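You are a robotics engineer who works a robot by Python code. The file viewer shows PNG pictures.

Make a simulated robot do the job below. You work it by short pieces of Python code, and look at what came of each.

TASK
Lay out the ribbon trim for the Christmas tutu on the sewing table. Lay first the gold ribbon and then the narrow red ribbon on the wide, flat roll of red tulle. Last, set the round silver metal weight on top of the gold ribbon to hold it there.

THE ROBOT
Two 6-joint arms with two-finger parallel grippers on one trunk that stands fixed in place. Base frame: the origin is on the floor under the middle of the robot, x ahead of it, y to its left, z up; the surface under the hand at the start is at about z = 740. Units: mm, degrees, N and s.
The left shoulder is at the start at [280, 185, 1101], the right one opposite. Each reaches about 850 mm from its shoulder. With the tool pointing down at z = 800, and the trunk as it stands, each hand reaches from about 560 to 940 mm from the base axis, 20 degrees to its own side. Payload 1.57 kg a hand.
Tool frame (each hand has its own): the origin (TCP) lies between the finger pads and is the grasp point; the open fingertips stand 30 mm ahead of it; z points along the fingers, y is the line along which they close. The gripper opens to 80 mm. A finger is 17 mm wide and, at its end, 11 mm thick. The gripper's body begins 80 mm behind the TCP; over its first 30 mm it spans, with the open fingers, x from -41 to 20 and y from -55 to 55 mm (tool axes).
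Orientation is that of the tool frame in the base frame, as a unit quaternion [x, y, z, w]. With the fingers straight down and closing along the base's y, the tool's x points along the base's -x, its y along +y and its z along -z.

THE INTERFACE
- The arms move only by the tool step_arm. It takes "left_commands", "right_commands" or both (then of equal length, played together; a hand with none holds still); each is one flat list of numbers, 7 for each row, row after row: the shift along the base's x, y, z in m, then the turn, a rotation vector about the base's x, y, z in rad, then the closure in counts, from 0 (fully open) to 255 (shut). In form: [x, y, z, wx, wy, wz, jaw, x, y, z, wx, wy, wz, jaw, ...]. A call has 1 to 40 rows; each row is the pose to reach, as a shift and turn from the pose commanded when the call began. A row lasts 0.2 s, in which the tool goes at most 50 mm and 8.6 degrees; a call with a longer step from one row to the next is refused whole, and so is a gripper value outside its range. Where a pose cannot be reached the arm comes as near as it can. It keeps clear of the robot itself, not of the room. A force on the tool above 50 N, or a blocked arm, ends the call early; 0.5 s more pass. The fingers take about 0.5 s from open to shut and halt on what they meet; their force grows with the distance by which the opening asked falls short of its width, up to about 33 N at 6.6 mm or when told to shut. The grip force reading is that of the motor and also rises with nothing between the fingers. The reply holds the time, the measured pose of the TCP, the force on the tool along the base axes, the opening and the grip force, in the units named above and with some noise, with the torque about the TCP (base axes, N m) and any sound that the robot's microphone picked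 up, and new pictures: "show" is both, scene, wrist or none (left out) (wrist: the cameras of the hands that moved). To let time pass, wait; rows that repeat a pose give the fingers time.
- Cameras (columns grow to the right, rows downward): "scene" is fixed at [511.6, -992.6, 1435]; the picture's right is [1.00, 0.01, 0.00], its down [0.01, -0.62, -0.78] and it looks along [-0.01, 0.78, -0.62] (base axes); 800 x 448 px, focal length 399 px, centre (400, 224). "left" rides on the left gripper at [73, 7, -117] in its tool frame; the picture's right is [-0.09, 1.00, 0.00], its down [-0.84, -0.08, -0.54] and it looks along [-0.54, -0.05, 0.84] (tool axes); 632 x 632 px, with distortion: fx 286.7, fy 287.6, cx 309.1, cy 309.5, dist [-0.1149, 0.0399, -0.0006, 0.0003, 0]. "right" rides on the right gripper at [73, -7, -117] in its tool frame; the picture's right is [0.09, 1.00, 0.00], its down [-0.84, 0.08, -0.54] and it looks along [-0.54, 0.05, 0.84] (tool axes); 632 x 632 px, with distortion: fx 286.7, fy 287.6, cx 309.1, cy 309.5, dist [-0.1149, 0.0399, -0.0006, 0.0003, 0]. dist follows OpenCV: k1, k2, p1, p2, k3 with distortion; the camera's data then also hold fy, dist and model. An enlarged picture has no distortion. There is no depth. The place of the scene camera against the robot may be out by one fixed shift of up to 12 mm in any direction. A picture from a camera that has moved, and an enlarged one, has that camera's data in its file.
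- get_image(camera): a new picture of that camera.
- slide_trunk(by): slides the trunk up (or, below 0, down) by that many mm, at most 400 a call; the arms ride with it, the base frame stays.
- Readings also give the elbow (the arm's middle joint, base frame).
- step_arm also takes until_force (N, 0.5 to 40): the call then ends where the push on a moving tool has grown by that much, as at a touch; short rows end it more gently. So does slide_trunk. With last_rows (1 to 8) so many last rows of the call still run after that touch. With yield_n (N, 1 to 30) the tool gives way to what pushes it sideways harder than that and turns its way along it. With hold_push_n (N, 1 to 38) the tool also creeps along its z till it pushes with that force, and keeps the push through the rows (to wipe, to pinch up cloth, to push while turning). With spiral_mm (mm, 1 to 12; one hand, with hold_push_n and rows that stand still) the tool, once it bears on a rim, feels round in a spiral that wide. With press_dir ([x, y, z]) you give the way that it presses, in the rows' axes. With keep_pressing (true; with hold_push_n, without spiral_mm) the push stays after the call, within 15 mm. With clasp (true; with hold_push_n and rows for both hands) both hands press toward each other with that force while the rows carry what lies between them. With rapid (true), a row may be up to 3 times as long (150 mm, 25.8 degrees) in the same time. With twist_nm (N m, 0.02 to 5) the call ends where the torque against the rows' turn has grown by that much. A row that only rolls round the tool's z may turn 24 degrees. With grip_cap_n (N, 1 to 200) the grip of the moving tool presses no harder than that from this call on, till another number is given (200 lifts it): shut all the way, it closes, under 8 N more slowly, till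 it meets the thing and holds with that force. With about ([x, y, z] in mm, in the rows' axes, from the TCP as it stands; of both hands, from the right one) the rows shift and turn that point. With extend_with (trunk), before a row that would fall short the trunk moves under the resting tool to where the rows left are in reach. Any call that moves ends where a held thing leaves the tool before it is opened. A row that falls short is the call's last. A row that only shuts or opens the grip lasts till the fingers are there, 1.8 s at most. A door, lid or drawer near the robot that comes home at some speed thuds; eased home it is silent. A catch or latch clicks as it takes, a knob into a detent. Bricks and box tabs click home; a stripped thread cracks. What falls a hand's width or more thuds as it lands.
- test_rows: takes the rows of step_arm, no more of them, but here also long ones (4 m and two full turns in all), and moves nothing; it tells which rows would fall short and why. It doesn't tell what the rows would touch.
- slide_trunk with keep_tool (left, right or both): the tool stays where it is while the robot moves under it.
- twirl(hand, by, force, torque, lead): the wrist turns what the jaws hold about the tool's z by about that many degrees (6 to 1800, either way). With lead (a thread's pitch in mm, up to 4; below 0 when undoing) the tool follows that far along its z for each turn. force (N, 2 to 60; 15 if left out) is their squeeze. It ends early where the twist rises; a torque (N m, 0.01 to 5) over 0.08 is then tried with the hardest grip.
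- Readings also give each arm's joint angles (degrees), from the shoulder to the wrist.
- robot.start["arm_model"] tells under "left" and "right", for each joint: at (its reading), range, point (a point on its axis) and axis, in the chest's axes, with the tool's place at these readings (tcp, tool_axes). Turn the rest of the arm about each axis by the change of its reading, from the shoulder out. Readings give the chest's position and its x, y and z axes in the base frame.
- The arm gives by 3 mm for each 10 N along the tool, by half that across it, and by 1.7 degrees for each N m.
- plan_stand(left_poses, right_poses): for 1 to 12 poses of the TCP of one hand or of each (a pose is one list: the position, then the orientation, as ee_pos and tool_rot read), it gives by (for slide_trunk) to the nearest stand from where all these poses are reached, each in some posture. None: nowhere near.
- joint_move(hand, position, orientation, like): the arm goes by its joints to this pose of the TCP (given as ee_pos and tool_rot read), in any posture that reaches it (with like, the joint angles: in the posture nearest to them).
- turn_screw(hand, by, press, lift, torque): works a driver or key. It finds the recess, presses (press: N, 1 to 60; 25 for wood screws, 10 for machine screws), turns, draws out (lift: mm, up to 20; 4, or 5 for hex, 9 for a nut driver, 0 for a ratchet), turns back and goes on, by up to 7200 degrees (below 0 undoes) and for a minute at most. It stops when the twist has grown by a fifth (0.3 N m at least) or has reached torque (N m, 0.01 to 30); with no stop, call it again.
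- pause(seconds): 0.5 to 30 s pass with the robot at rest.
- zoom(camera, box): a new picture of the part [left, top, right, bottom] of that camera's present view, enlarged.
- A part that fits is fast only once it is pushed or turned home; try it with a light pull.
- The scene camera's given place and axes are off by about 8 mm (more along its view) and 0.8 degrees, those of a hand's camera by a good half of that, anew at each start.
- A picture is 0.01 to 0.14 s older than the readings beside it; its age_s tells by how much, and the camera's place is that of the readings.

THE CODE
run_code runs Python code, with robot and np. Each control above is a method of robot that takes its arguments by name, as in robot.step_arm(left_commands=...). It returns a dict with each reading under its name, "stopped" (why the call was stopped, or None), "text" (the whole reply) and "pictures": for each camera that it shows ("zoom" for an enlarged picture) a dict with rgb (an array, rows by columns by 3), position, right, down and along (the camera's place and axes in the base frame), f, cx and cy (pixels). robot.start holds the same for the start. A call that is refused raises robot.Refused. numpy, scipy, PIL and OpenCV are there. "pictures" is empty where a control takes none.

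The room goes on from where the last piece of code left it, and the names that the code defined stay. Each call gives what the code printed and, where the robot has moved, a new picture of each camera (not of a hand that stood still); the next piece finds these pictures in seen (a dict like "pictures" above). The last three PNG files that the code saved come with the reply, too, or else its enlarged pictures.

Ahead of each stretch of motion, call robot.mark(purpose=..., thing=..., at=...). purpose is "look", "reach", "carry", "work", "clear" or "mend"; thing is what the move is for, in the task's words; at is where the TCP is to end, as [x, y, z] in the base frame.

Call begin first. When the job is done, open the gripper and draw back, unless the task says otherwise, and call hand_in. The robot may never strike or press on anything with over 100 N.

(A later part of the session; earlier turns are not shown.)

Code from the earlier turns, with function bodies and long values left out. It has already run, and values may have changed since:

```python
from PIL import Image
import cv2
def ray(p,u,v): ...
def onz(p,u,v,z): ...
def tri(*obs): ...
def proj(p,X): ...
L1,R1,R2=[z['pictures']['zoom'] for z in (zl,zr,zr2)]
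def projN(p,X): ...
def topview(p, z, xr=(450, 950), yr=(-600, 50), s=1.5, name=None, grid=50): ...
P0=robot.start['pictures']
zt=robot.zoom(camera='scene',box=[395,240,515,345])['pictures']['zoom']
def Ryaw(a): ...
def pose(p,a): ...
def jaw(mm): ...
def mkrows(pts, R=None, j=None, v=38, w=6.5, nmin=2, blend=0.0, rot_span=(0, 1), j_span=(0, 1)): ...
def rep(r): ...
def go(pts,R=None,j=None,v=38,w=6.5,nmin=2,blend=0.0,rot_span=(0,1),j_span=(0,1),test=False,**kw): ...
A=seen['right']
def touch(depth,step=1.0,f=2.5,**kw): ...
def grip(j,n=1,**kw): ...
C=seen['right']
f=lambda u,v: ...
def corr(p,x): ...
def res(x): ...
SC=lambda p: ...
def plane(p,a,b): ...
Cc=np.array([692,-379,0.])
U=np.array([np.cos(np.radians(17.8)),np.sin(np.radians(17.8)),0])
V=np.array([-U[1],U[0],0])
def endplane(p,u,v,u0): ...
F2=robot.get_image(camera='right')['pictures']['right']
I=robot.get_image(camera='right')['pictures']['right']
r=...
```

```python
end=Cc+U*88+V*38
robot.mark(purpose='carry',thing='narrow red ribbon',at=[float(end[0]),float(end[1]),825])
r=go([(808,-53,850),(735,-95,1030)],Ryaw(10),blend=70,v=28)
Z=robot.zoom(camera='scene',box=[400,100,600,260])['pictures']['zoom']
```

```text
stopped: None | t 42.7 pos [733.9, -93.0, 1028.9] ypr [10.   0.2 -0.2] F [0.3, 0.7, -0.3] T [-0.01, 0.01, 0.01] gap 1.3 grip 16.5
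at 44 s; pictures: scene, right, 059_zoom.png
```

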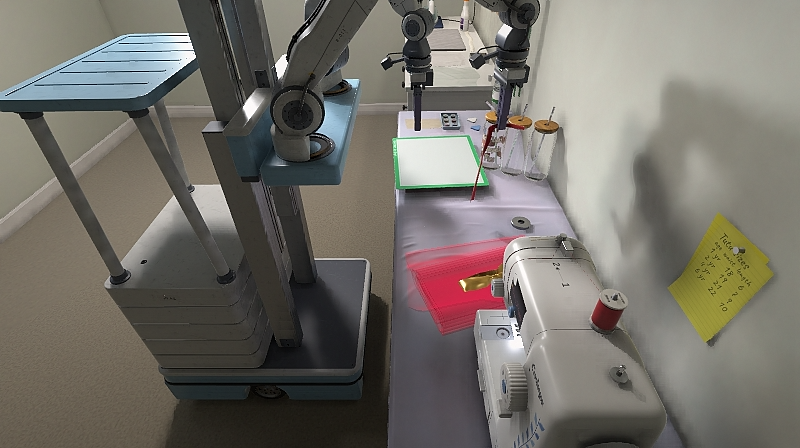

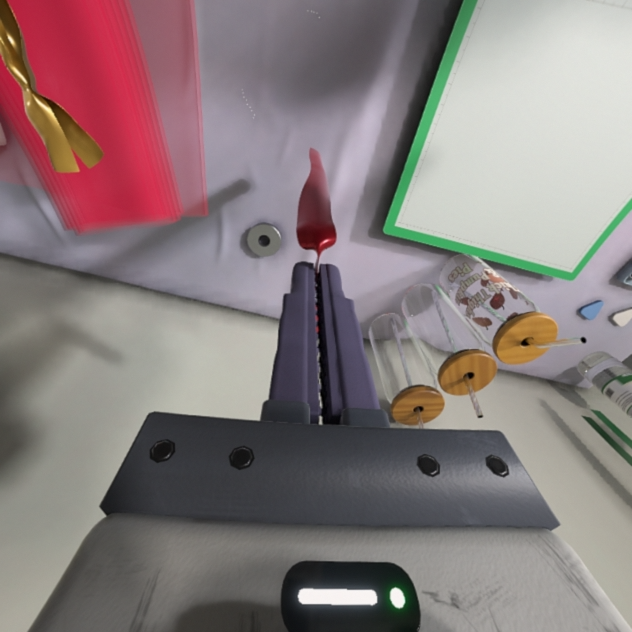

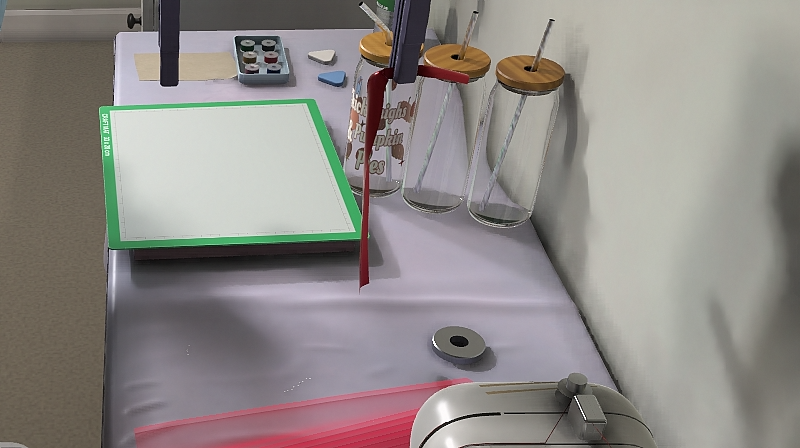

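```python
J=robot.get_image(camera='right')['pictures']['right']
JL=robot.get_image(camera='left')['pictures']['left']
Image.fromarray(JL['rgb']).save('jl.png')
print(tri((J,313,149),(SC(Z),364,288)))
print('bend',tri((J,316,240),(SC(Z),374,85)))
for z in (785,795): print([onz(J,u,v,z).round(0) for u,v in [(70,231),(180,219),(55,171),(80,171),(103,155)]])
print('gold tail',tri((J,55,171),(F2,304,334)),tri((J,80,171),(F2,336,329)),tri((J,89,169),(F2,351,324)))
print('gold mid',tri((J,31,95),(F2,310,265)))
K=robot.zoom(camera='right',box=[0,0,240,240])['pictures']['zoom'];Image.fromarray(K['rgb']).save('k.png')
```

```text
(array([ 701.1, -109.2,  795.3]), [22.9, 22.9])
bend (array([712. , -95. , 998.9]), [0.5, 0.5])
[array([ 853., -400.,  785.]), array([ 800., -248.,  785.]), array([ 778., -406.,  785.]), array([ 770., -375.,  785.]), array([ 745., -345.,  785.])]
[array([ 848., -392.,  795.]), array([ 796., -245.,  795.]), array([ 774., -398.,  795.]), array([ 767., -368.,  795.]), array([ 742., -338.,  795.])]
gold tail (array([ 772.8, -393.5,  800.6]), [0.2, 0.2]) (array([ 766.4, -364.9,  799.8]), [1.0, 1.0]) (array([ 760.6, -352.5,  801. ]), [0.3, 0.3])
gold mid (array([ 701.3, -390.2,  812.5]), [0.2, 0.2])
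at 46 s; pictures: jl.png, k.png
```

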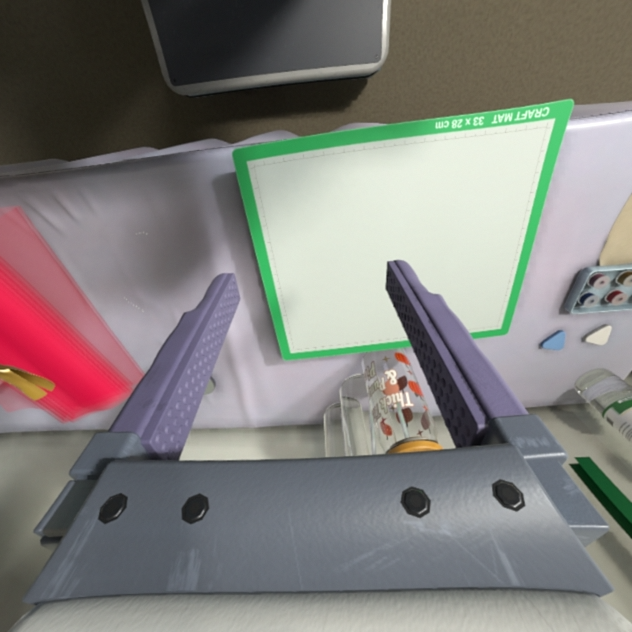

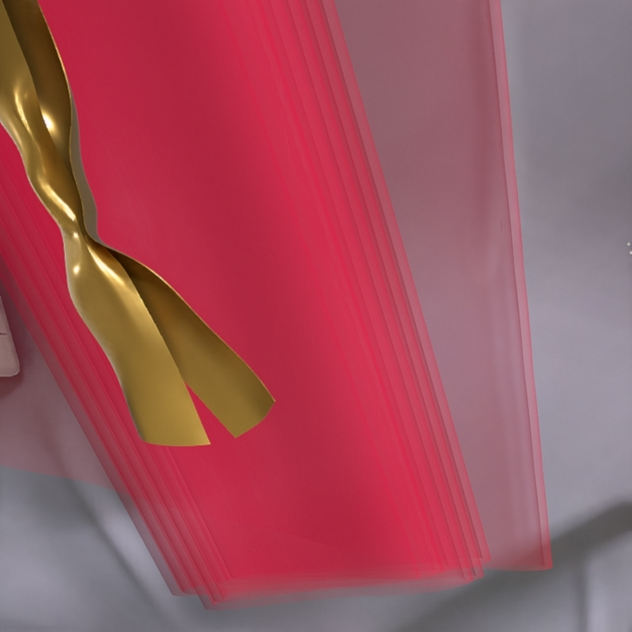

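```python
ims=[]
for k in range(3):
    Z=robot.zoom(camera='scene',box=[430,110,550,230])['pictures']['zoom']
    ims.append(Z['rgb'][:,270:530])
Image.fromarray(np.hstack(ims)).save('sw.png')
H=robot.zoom(camera='right',box=[240,110,400,280])['pictures']['zoom'];Image.fromarray(H['rgb']).save('h.png')
Image.fromarray(Z['rgb']).save('z.png')
```

```text
at 46 s; pictures: sw.png, h.png, z.png
```

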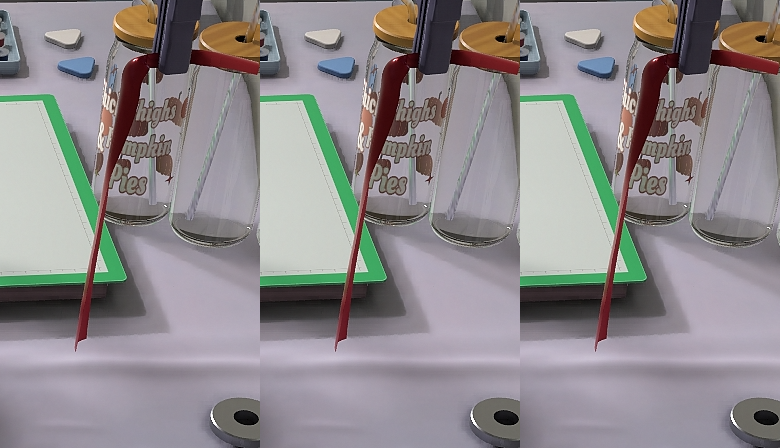

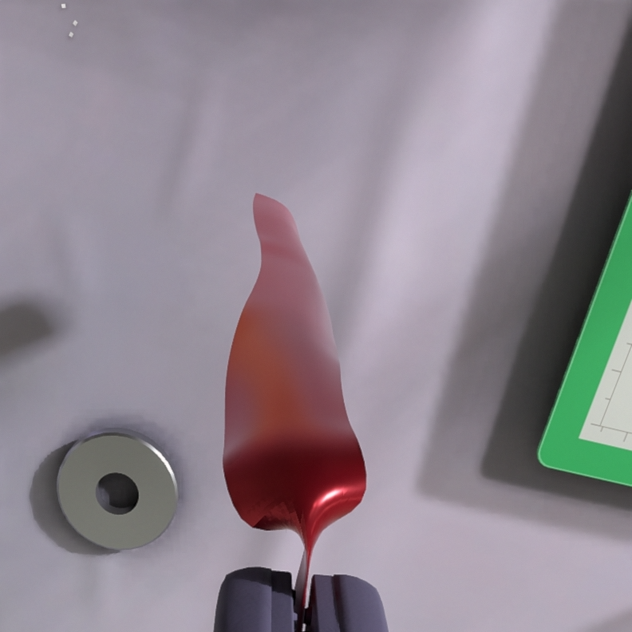

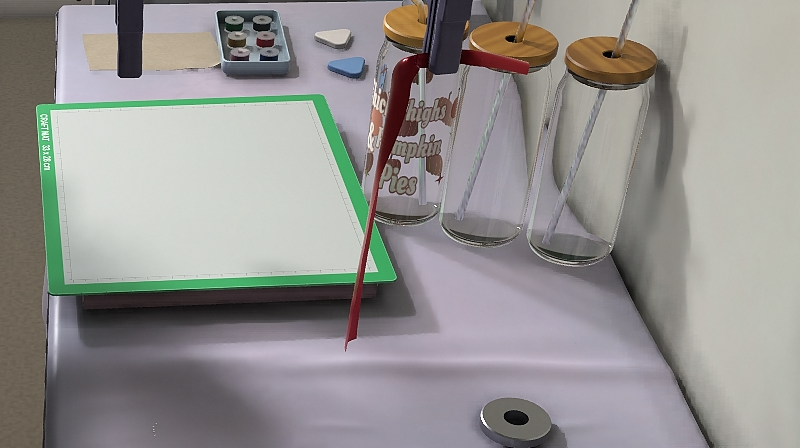

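```python
print(tri((H,256,193),(SC(Z),346,351)),tri((H,289,209),(SC(Z),356,338)))
def uv(X): d=np.array(X,float)-Cc;return np.array([d@U,d@V,X[2]]).round(0)
print('gold tail corner',uv(onz(K,275,401,800)))
print('far edge',[uv(onz(K,u,v,795)) for u,v in [(215,608),(330,593),(440,580),(478,576)]])
print('near edge',[uv(onz(R1,30+u/3,50+v/3,z)) for u,v in [(360,395),(600,315),(850,268),(950,215)] for z in (785,795)])
def UV(u,v,z): return Cc+U*u+V*v+np.array([0,0,z])
im=zt['rgb'].copy()
for z,col in ((780,(0,255,255)),(795,(255,255,0))):
    for v in range(-80,81,20):
        q=proj(SC(zt),UV(-148,v,z));cv2.circle(im,tuple(int(a) for a in q),2,col,-1)
Image.fromarray(im[40:440,150:500]).resize((875,1000),Image.LANCZOS).save('end.png')
```

```text
(array([ 691.9, -112. ,  791.2]), [1.1, 1.1]) (array([ 696.7, -101.5,  795.3]), [4.6, 4.6])
gold tail corner [ 59.  29. 800.]
far edge [array([151., -50., 795.]), array([146.,  14., 795.]), array([141.,  74., 795.]), array([140.,  94., 795.])]
near edge [array([-143.,  -31.,  785.]), array([-147.,  -27.,  795.]), array([-148.,   14.,  785.]), array([-151.,   16.,  795.]), array([-147.,   57.,  785.]), array([-150.,   57.,  795.]), array([-152.,   75.,  785.]), array([-155.,   75.,  795.])]
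at 46 s; pictures: end.png
```

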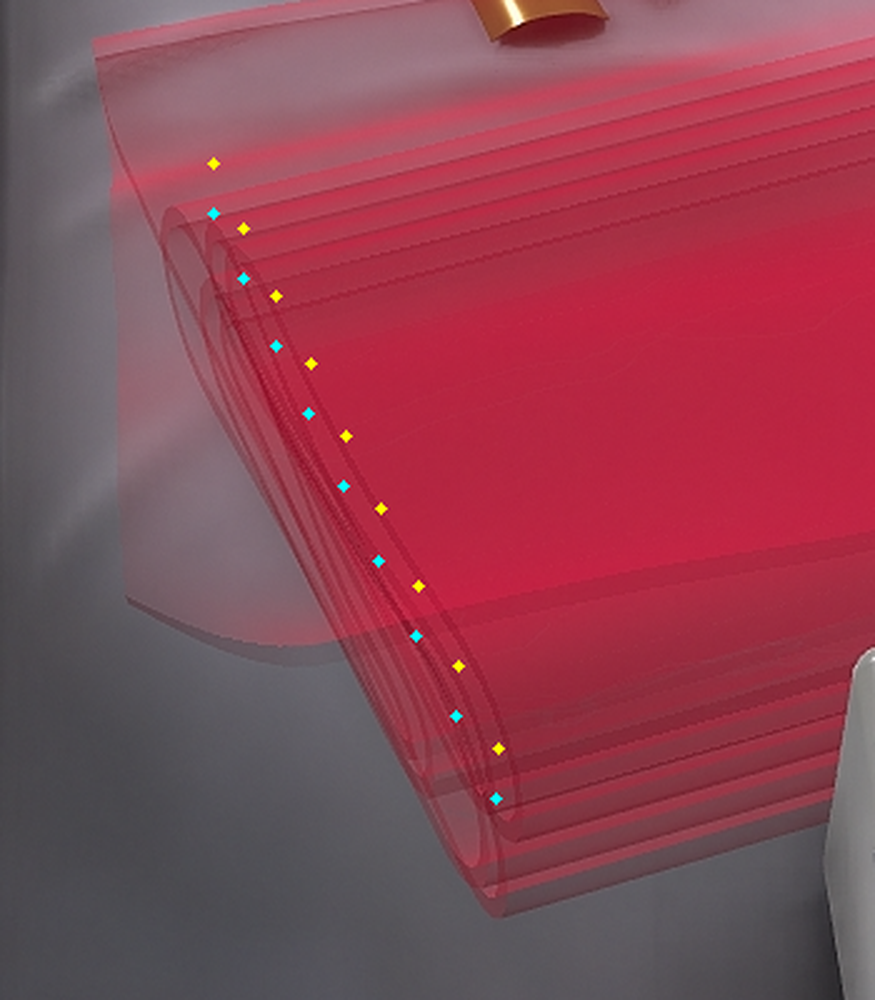

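```python
r=go([UV(-103,43,1042)],Ryaw(20),v=22)
```

```text
stopped: None | t 49.7 pos [580.7, -367.6, 1041.3] ypr [19.8  0.1 -0.2] F [-0.5, 0.3, -0.2] T [-0.01, 0.01, -0.03] gap 1.3 grip 16.9
at 50 s; pictures: scene, right
```

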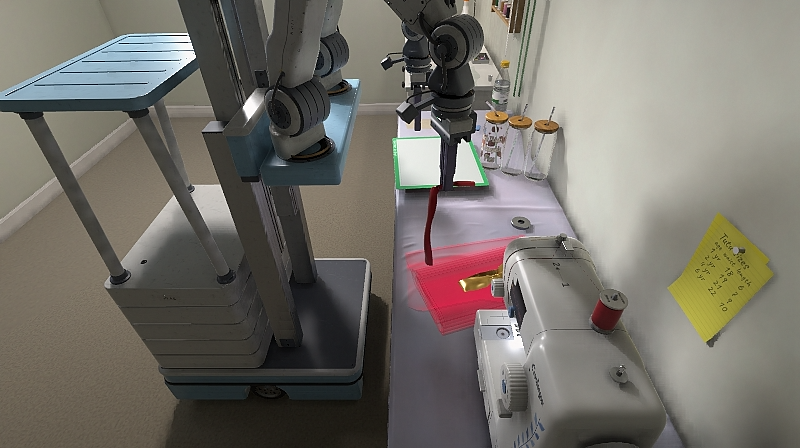

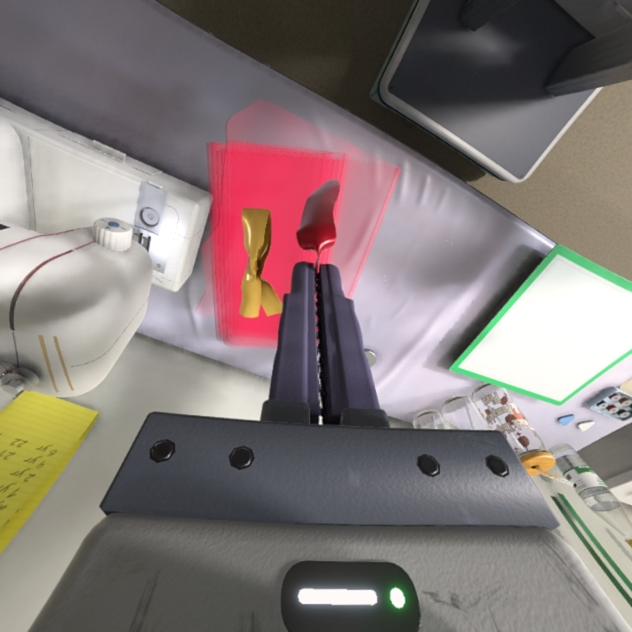

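```python
import time
time.sleep(2)
Z=robot.zoom(camera='scene',box=[380,160,520,300])['pictures']['zoom']
H=robot.zoom(camera='right',box=[220,80,420,280])['pictures']['zoom']
```

```text
at 54 s; pictures: 070_zoom.png, 071_zoom.png
```

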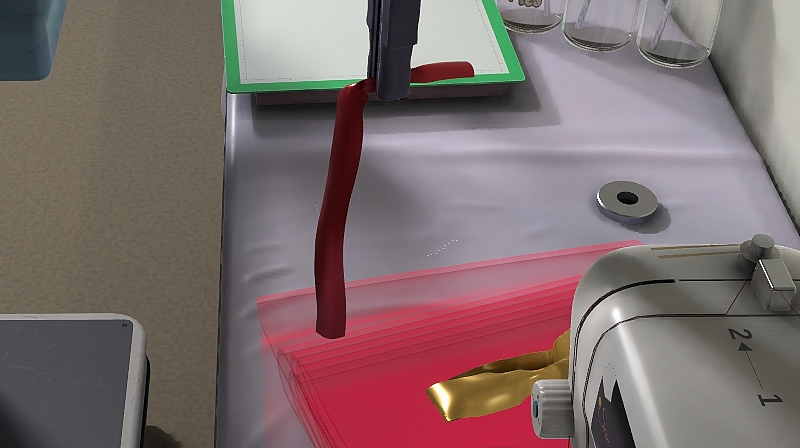

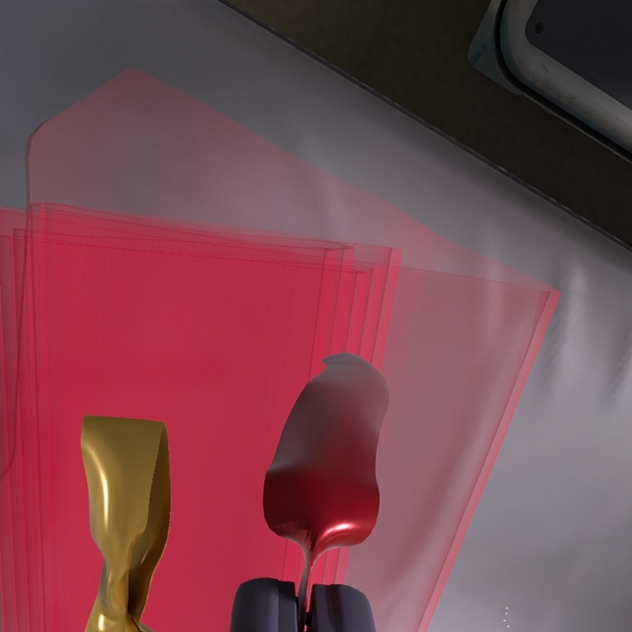

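```python
print(uv(tri((H,322,360),(SC(Z),317,334))[0]),tri((H,322,360),(SC(Z),317,334)))
print(uv(tri((H,345,356),(SC(Z),331,338))[0]),tri((H,345,356),(SC(Z),331,338)))
Z=robot.zoom(camera='scene',box=[390,175,490,285])['pictures']['zoom']
H=robot.zoom(camera='right',box=[270,150,380,270])['pictures']['zoom']
JL=robot.zoom(camera='left',box=[0,200,200,450])['pictures']['zoom']
```

```text
[-128.   59.  811.] (array([ 552.2, -361.4,  811.4]), [9.1, 9.1])
[-121.   68.  796.] (array([ 555.9, -351.2,  795.6]), [2.3, 2.3])
at 59 s; pictures: 072_zoom.png, 073_zoom.png, 074_zoom.png
```

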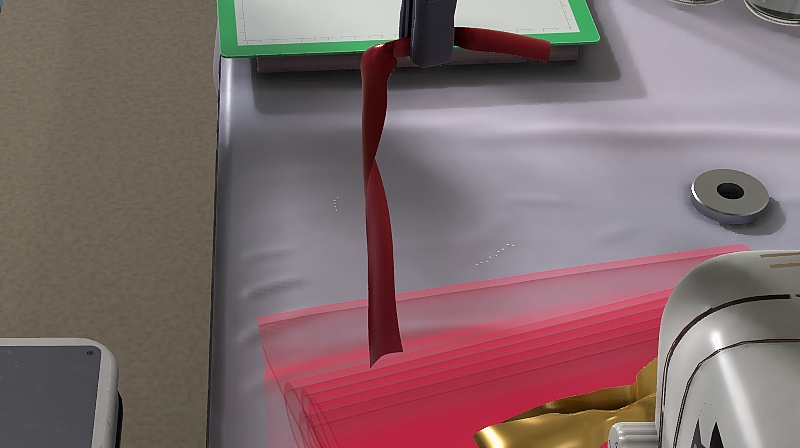

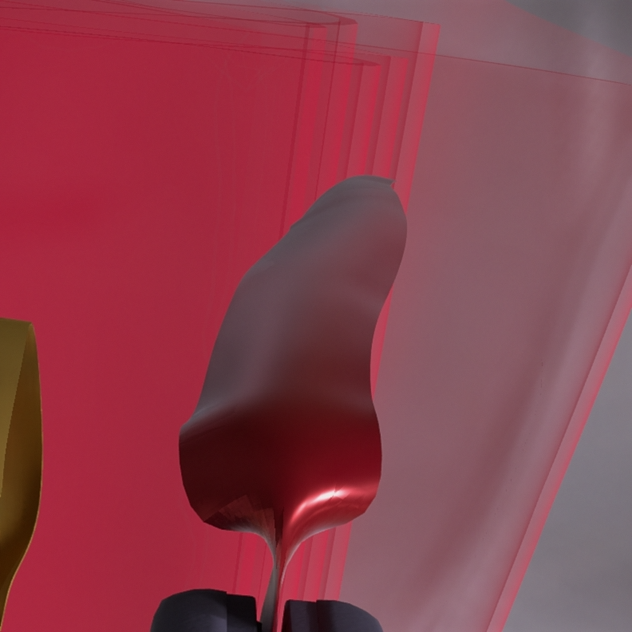

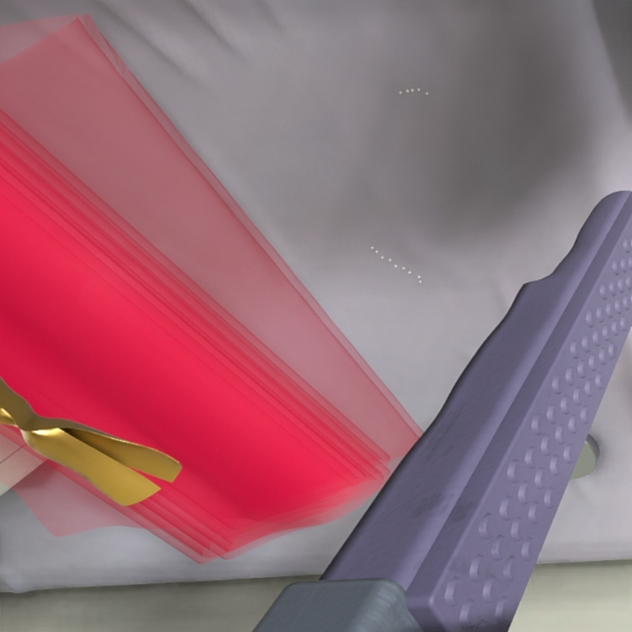

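```python
for a in [(370,367),(402,351)]:
    X,e=tri((H,393,181),(SC(Z),*a));print(uv(X),e)
ims=[];hs=[];Zs=[];Hs=[]
for k in range(4):
    a=robot.zoom(camera='scene',box=[390,175,490,285]);Z=a['pictures']['zoom']
    b=robot.zoom(camera='right',box=[270,140,380,270]);H=b['pictures']['zoom']
    Zs.append(Z);Hs.append(H);print(a.get('time'),b.get('time'))
    ims.append(Z['rgb'][:,250:550]);hs.append(cv2.resize(H['rgb'],(300,300)))
Image.fromarray(np.vstack([np.hstack(ims),np.hstack(hs)])).save('sw.png')
```

```text
[-118.   77.  786.] [7.6, 7.6]
[-111.   72.  801.] [16.8, 16.8]
None None
None None
None None
None None
at 62 s; pictures: sw.png
```

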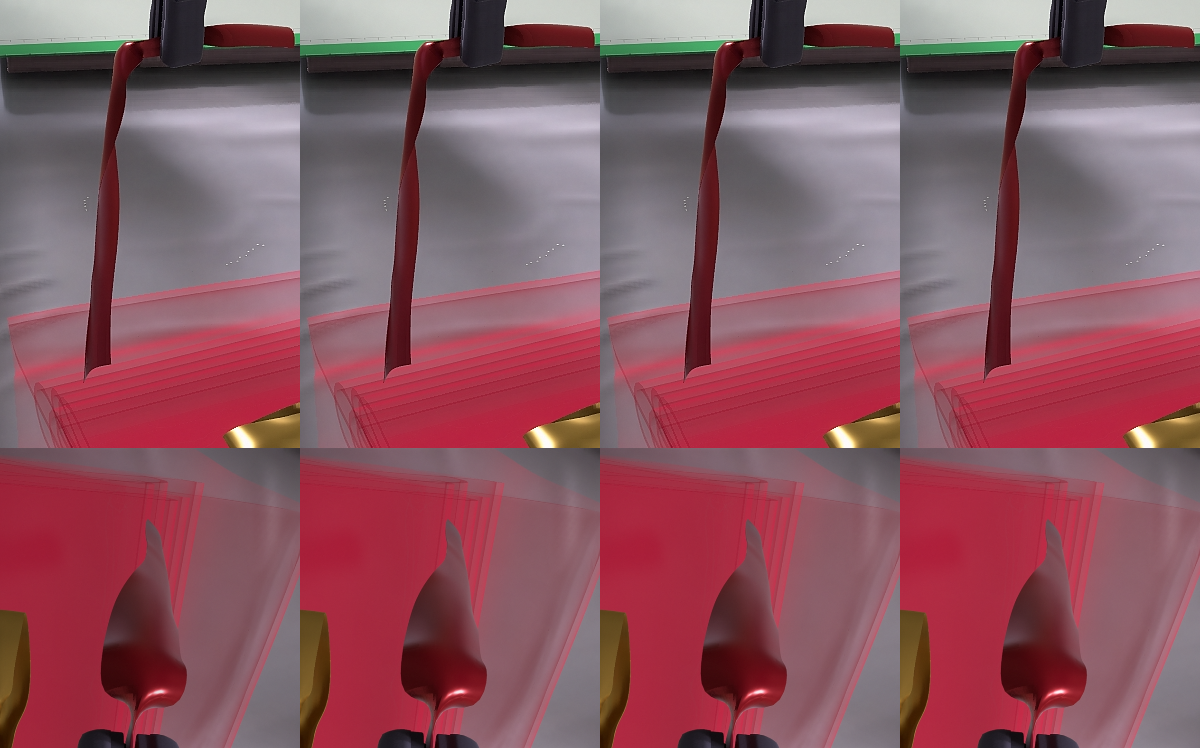

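```python
ims=[];hs=[];Zs=[];Hs=[]
for k in range(6):
    time.sleep(0.12)
    Z=robot.zoom(camera='scene',box=[390,175,490,285])['pictures']['zoom']
    H=robot.zoom(camera='right',box=[270,140,380,270])['pictures']['zoom']
    Zs.append(Z);Hs.append(H)
    ims.append(Z['rgb'][:,250:500]);hs.append(cv2.resize(H['rgb'][:,100:600],(250,316)))
Image.fromarray(np.vstack([np.hstack(ims),np.hstack(hs)])).save('sw.png')
```

```text
at 62 s; pictures: sw.png
```

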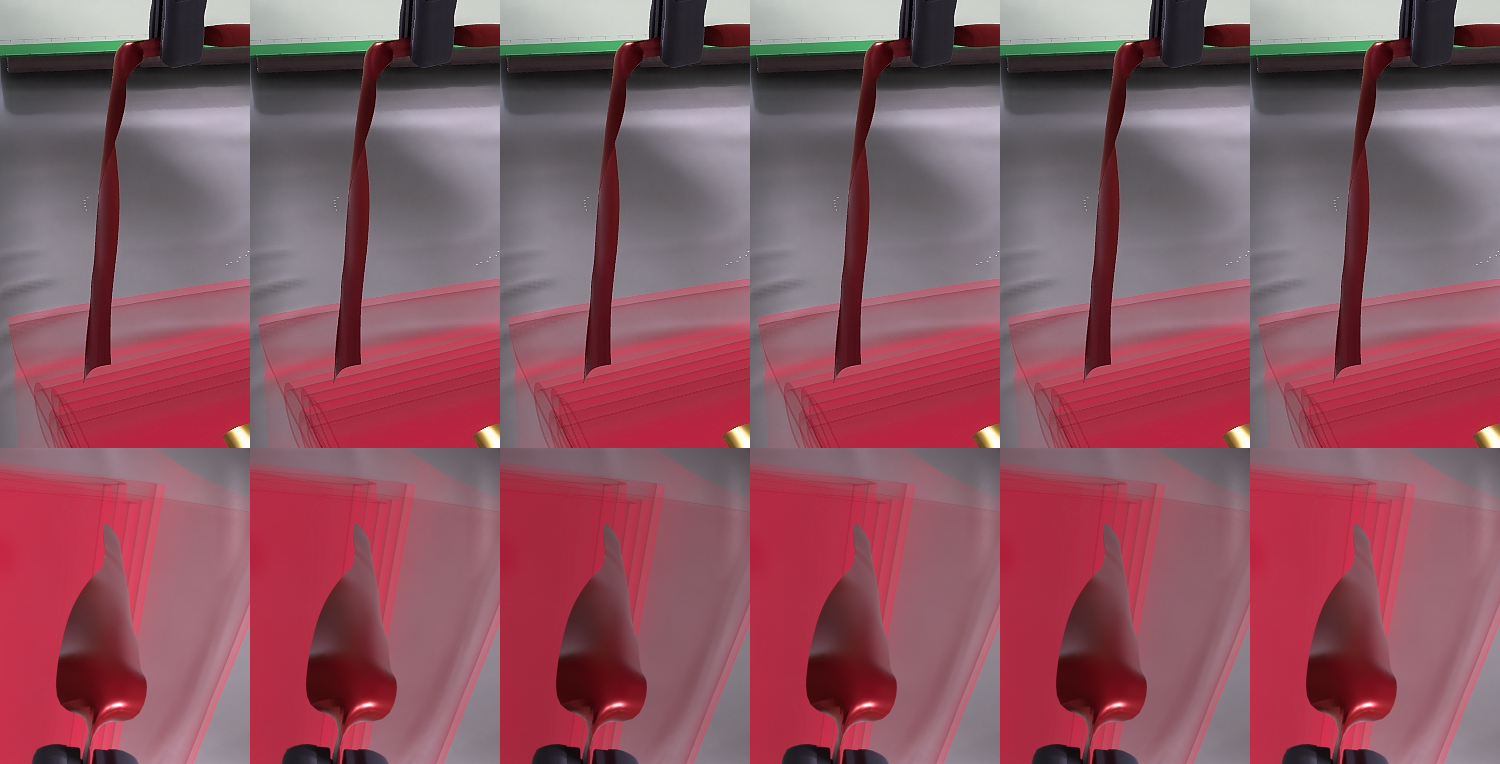

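```python
X,e=tri((H,311,152),(SC(Z),334,381));print(uv(X),e)
X,e=tri((H,332,172),(SC(Z),361,364));print(uv(X),e)
print('hand',uv(r['right_ee_pos']))
print('near edge',[uv(onz(H,u,v,792)) for u,v in [(110,80),(300,105),(340,75)]])
go([UV(-108,27,1028),UV(-45,30,985),UV(62,42,880),UV(90,46,836)],Ryaw(22),blend=25,v=14,test=True)
```

```text
[-139.   57.  802.] [0.2, 0.2]
[-130.   60.  809.] [6.9, 6.9]
hand [-102.   45. 1041.]
near edge [array([-148.,    6.,  792.]), array([-148.,   53.,  792.]), array([-156.,   62.,  792.])]
27 rows: every row is in reach
at 62 s; pictures: scene
```

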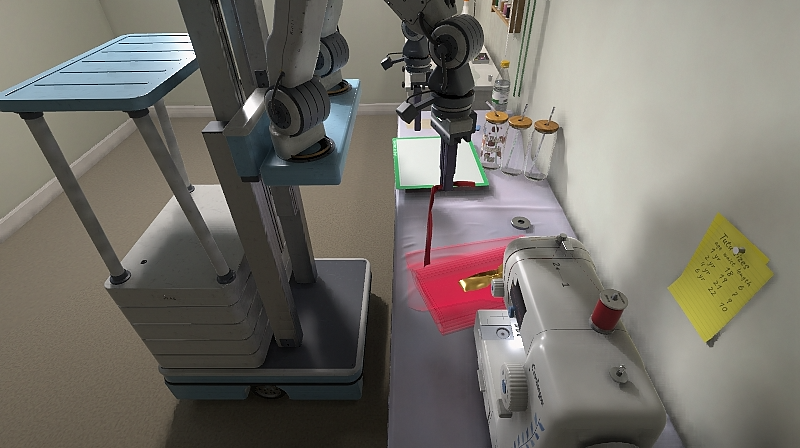

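```python
r=go([UV(-111,18,1040),UV(-102,19,1018),UV(-5,30,945)],Ryaw(21),blend=12,v=11)
Z=robot.zoom(camera='scene',box=[395,190,525,310])['pictures']['zoom']
H=robot.zoom(camera='right',box=[170,10,470,310])['pictures']['zoom']
```

```text
stopped: None | t 65.9 pos [678.4, -351.5, 942.7] ypr [20.7  0.2 -0.2] F [0.0, -0.1, -0.3] T [-0.02, -0.03, -0.02] gap 1.3 grip 16.8
at 66 s; pictures: scene, right, 098_zoom.png, 099_zoom.png
```

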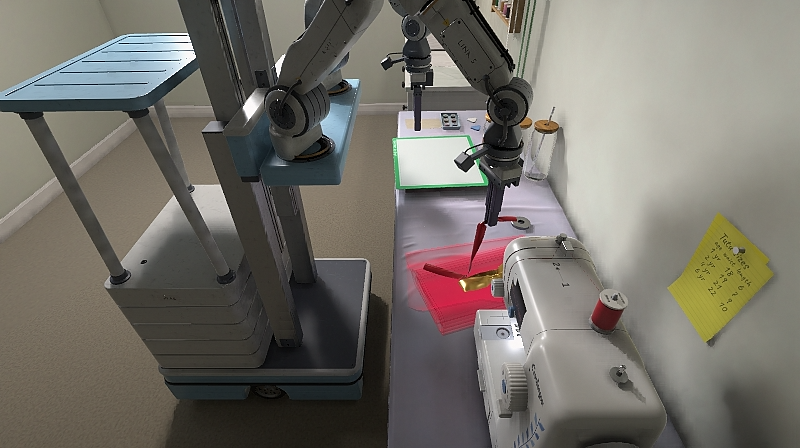

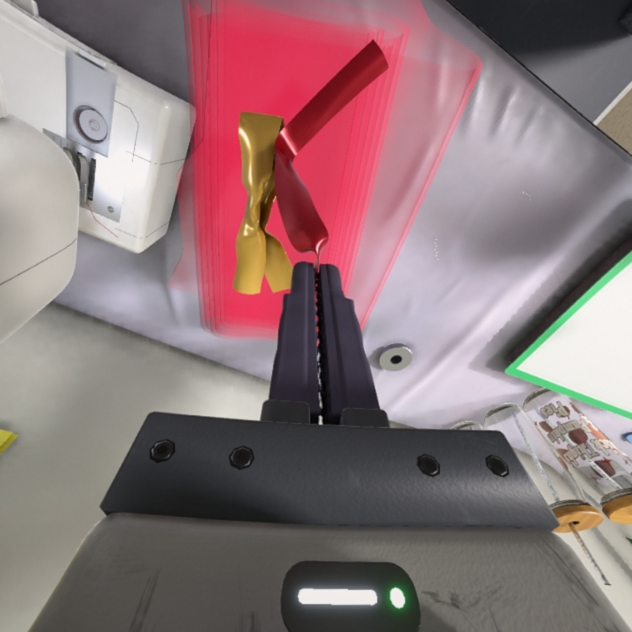

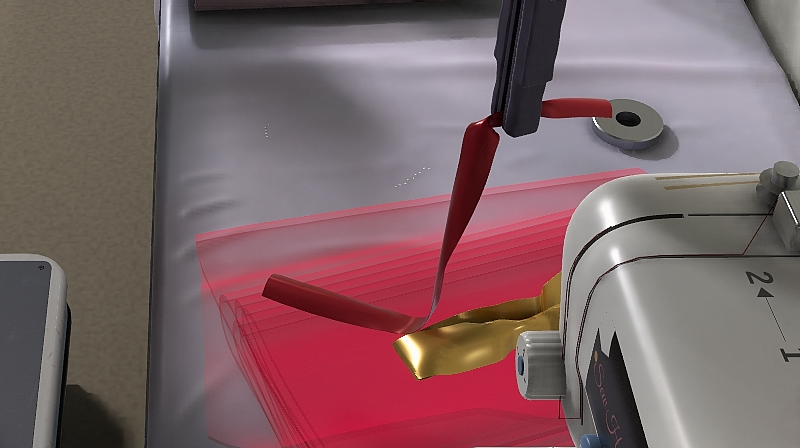

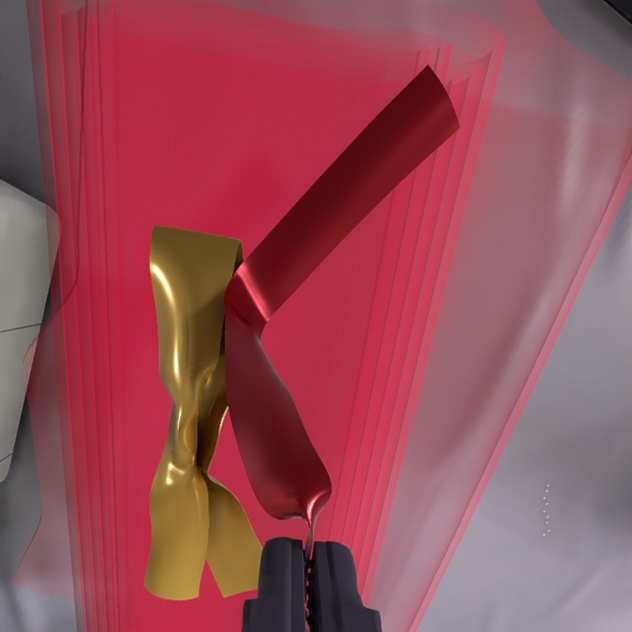

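```python
for a,b in [((429,65),(262,294)),((459,127),(271,274)),((243,265),(398,333)),((268,318),(415,318)),((153,226),(418,379)),((241,239),(393,345))]:
    X,e=tri((H,*a),(SC(Z),*b));print(uv(X),e,uv(onz(H,*a,795)))
print(uv(r['right_ee_pos']))
Z=robot.zoom(camera='scene',box=[405,215,505,305])['pictures']['zoom']
H=robot.zoom(camera='right',box=[170,10,470,310])['pictures']['zoom']
```

```text
[-142.   54.  806.] [0.3, 0.3] [-145.   56.  795.]
[-130.   70.  803.] [0.7, 0.7] [-131.   71.  795.]
[-79.  -2. 807.] [0.9, 0.9] [-78.  -3. 795.]
[-62.  10. 802.] [1.1, 1.1] [-61.   9. 795.]
[-84. -37. 808.] [1.0, 1.0] [-86. -39. 795.]
[-85.  -4. 802.] [1.3, 1.3] [-86.  -4. 795.]
[ -5.  30. 943.]
at 66 s; pictures: 101_zoom.png, 102_zoom.png
```

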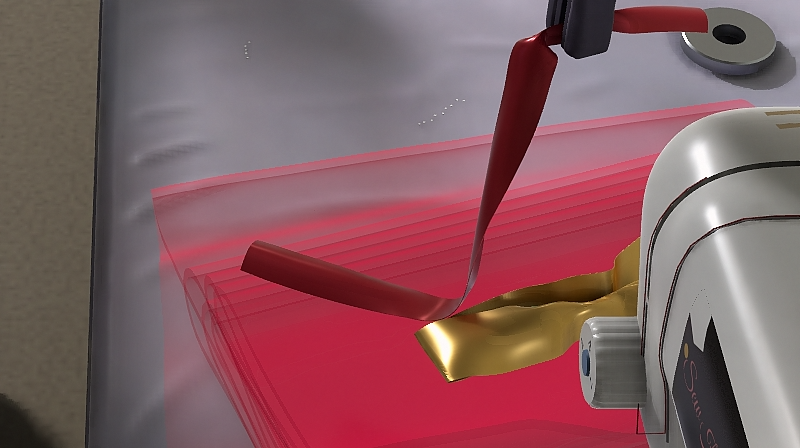

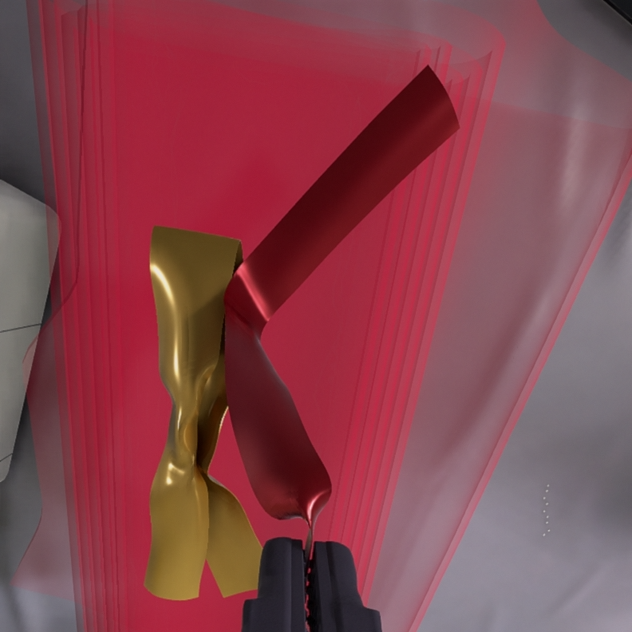

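```python
r=go([UV(40,76,928)],Ryaw(24),v=11)
Z=robot.zoom(camera='scene',box=[405,205,515,305])['pictures']['zoom']
H=robot.get_image(camera='right')['pictures']['right']
topview(H,800,xr=(500,880),yr=(-540,-220),s=2.3,name='tf.png');Image.fromarray(Z['rgb']).save('z.png')
```

```text
stopped: None | t 68.1 pos [707.3, -295.4, 928.9] ypr [24.  -0.1  0.1] F [0.1, -1.0, 0.6] T [-0.01, 0.04, 0.0] gap 1.3 grip 16.9
at 68 s; pictures: scene, right, tf.png, z.png
```

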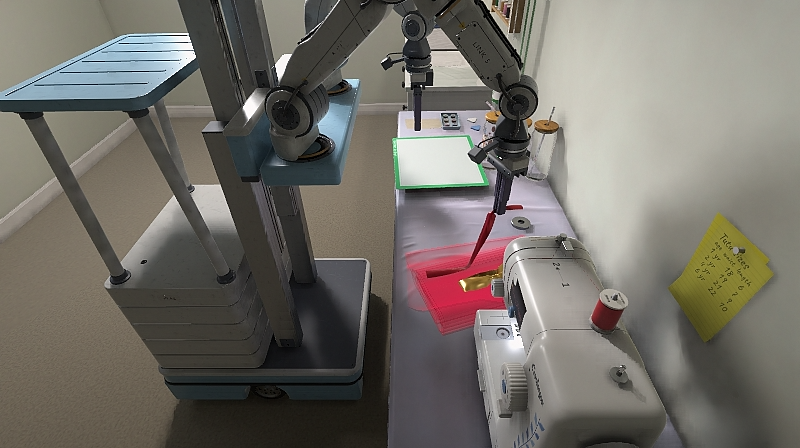

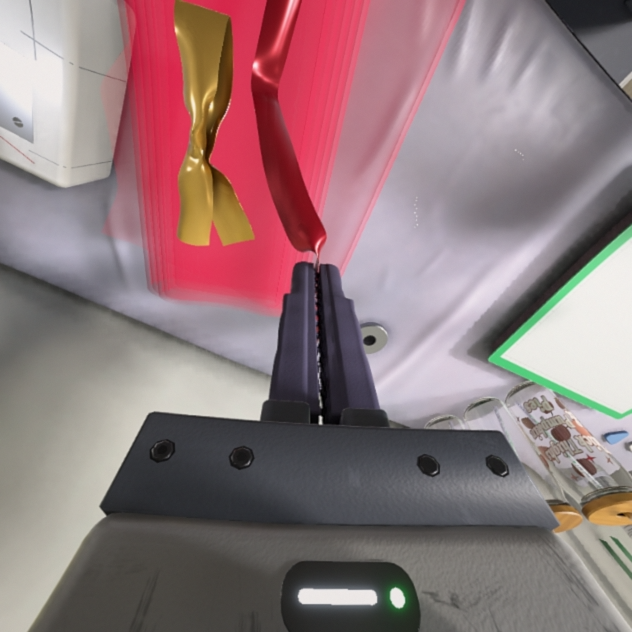

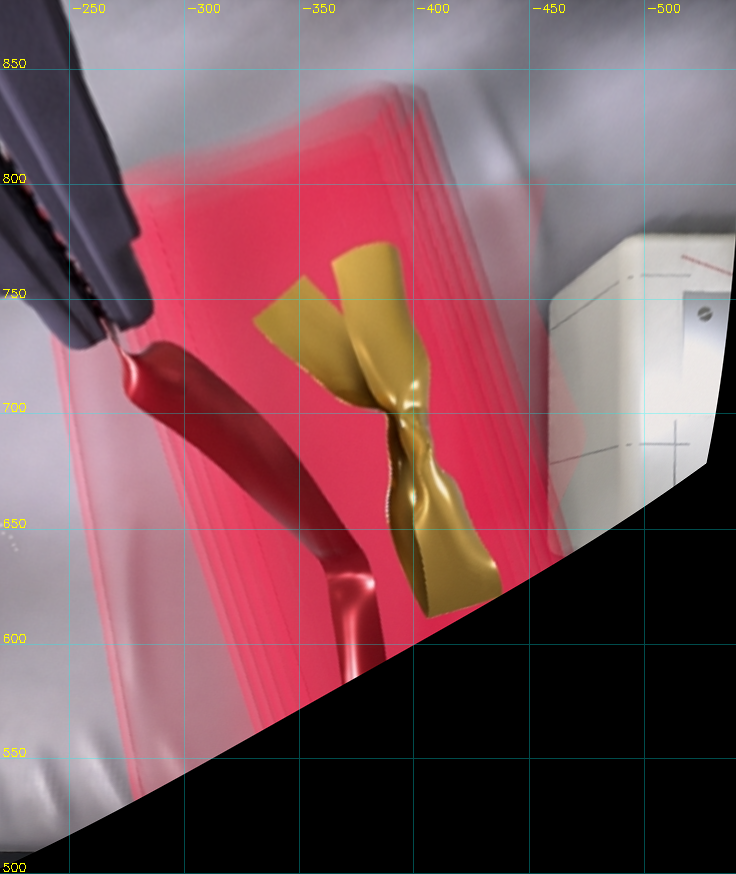

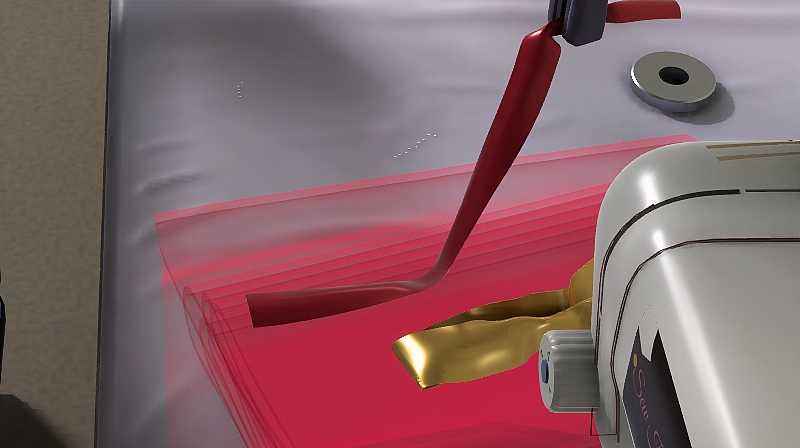

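```python
print('end',uv(onz(SC(Z),250,311,803)))
r=go([UV(78,60,875),UV(91,49,829)],Ryaw(23),blend=30,v=11)
print(uv(r['right_ee_pos']))
Z=robot.zoom(camera='scene',box=[405,205,515,305])['pictures']['zoom']
H=robot.get_image(camera='right')['pictures']['right']
JL=robot.zoom(camera='left',box=[0,260,170,450])['pictures']['zoom']
topview(H,800,xr=(500,880),yr=(-540,-220),s=2.3,name='tf.png');Image.fromarray(Z['rgb']).save('z.png');Image.fromarray(JL['rgb']).save('jl.png')
```

```text
end [-140.   37.  803.]
stopped: None | t 71.7 pos [763.3, -304.1, 829.1] ypr [23.   0.   0.1] F [-1.1, 0.2, -0.5] T [0.0, 0.01, -0.01] gap 1.3 grip 16.9
[ 91.  50. 829.]
at 72 s; pictures: scene, right, tf.png, z.png, jl.png
```

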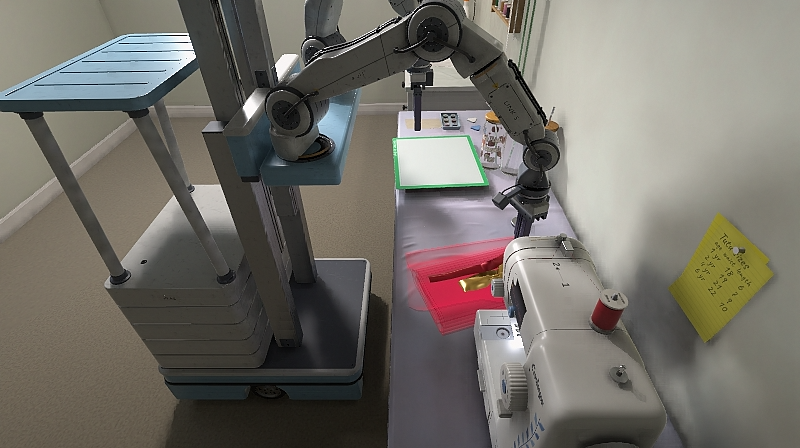

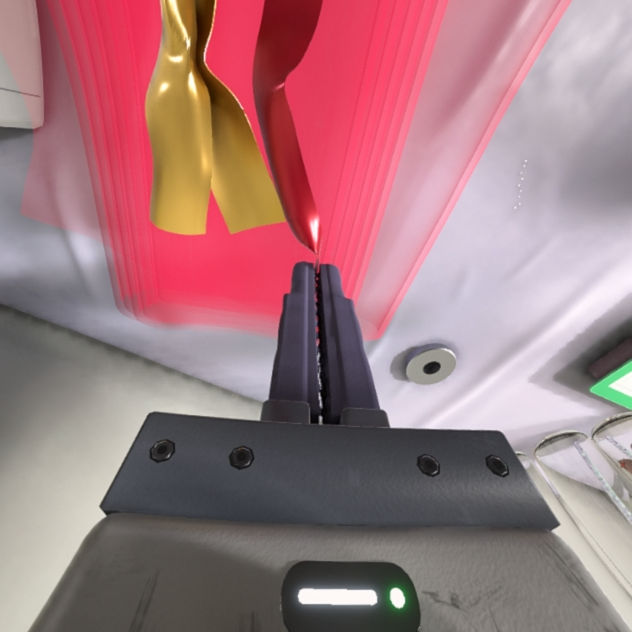

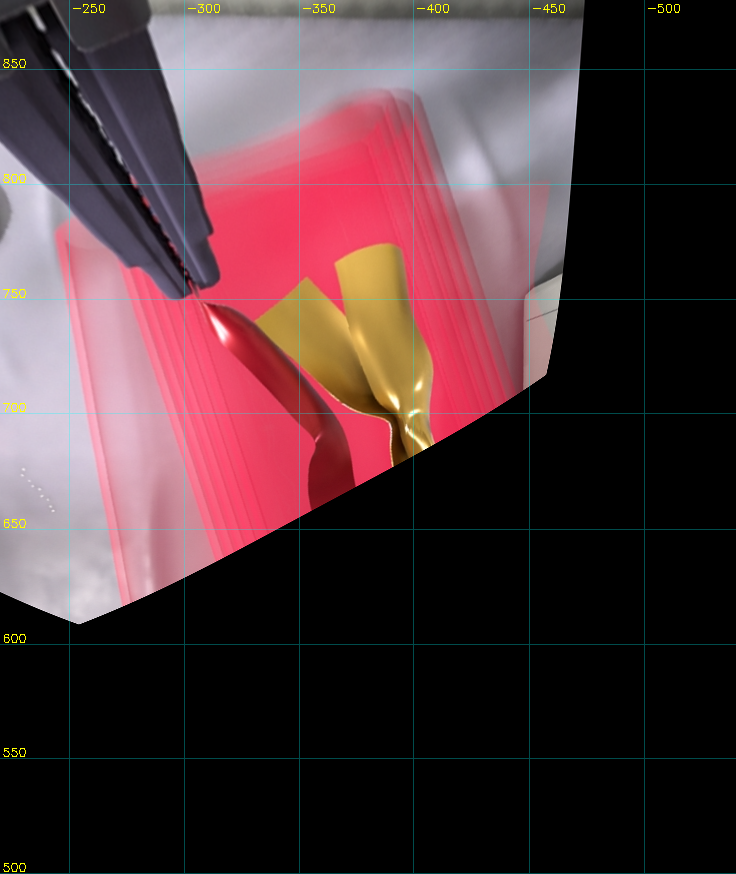

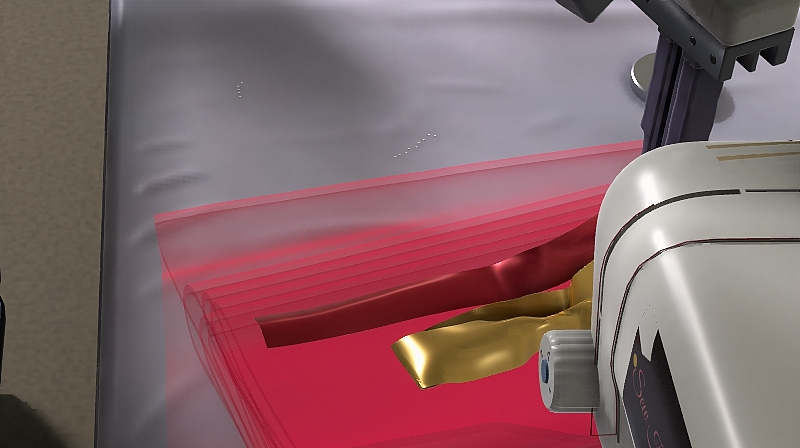

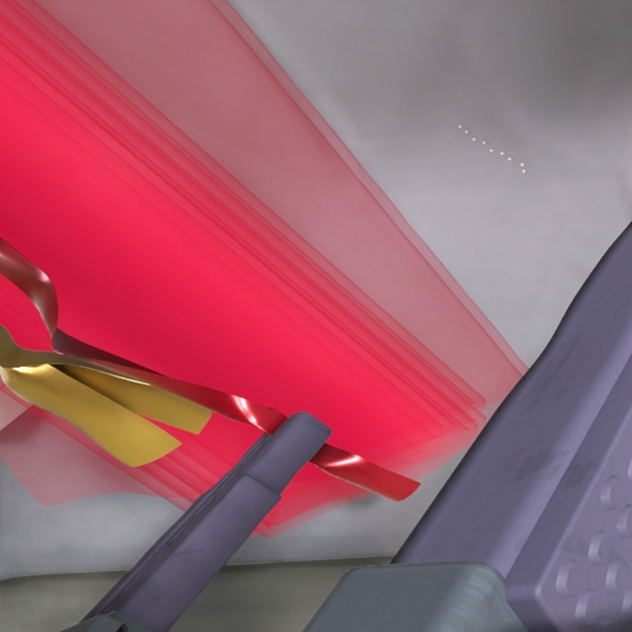

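```python
print('near end',uv(onz(SC(Z),262,333,803)),'far end',uv(onz(JL,411,491,806)))
r=go([UV(99,52,829)],Ryaw(24),v=4)
Z=robot.zoom(camera='scene',box=[405,205,515,305])['pictures']['zoom']
H=robot.get_image(camera='right')['pictures']['right']
JL=robot.zoom(camera='left',box=[0,260,170,450])['pictures']['zoom']
topview(H,800,xr=(500,880),yr=(-540,-220),s=2.3,name='tf.png');Image.fromarray(Z['rgb']).save('z.png');Image.fromarray(JL['rgb']).save('jl.png')
```

```text
near end [-139.   22.  803.] far end [144.  59. 806.]
stopped: None | t 72.7 pos [768.9, -299.8, 829.2] ypr [23.8  0.1 -0. ] F [-0.1, -0.4, 0.3] T [-0.03, -0.01, 0.0] gap 1.3 grip 16.9
at 73 s; pictures: scene, right, tf.png, z.png, jl.png
```

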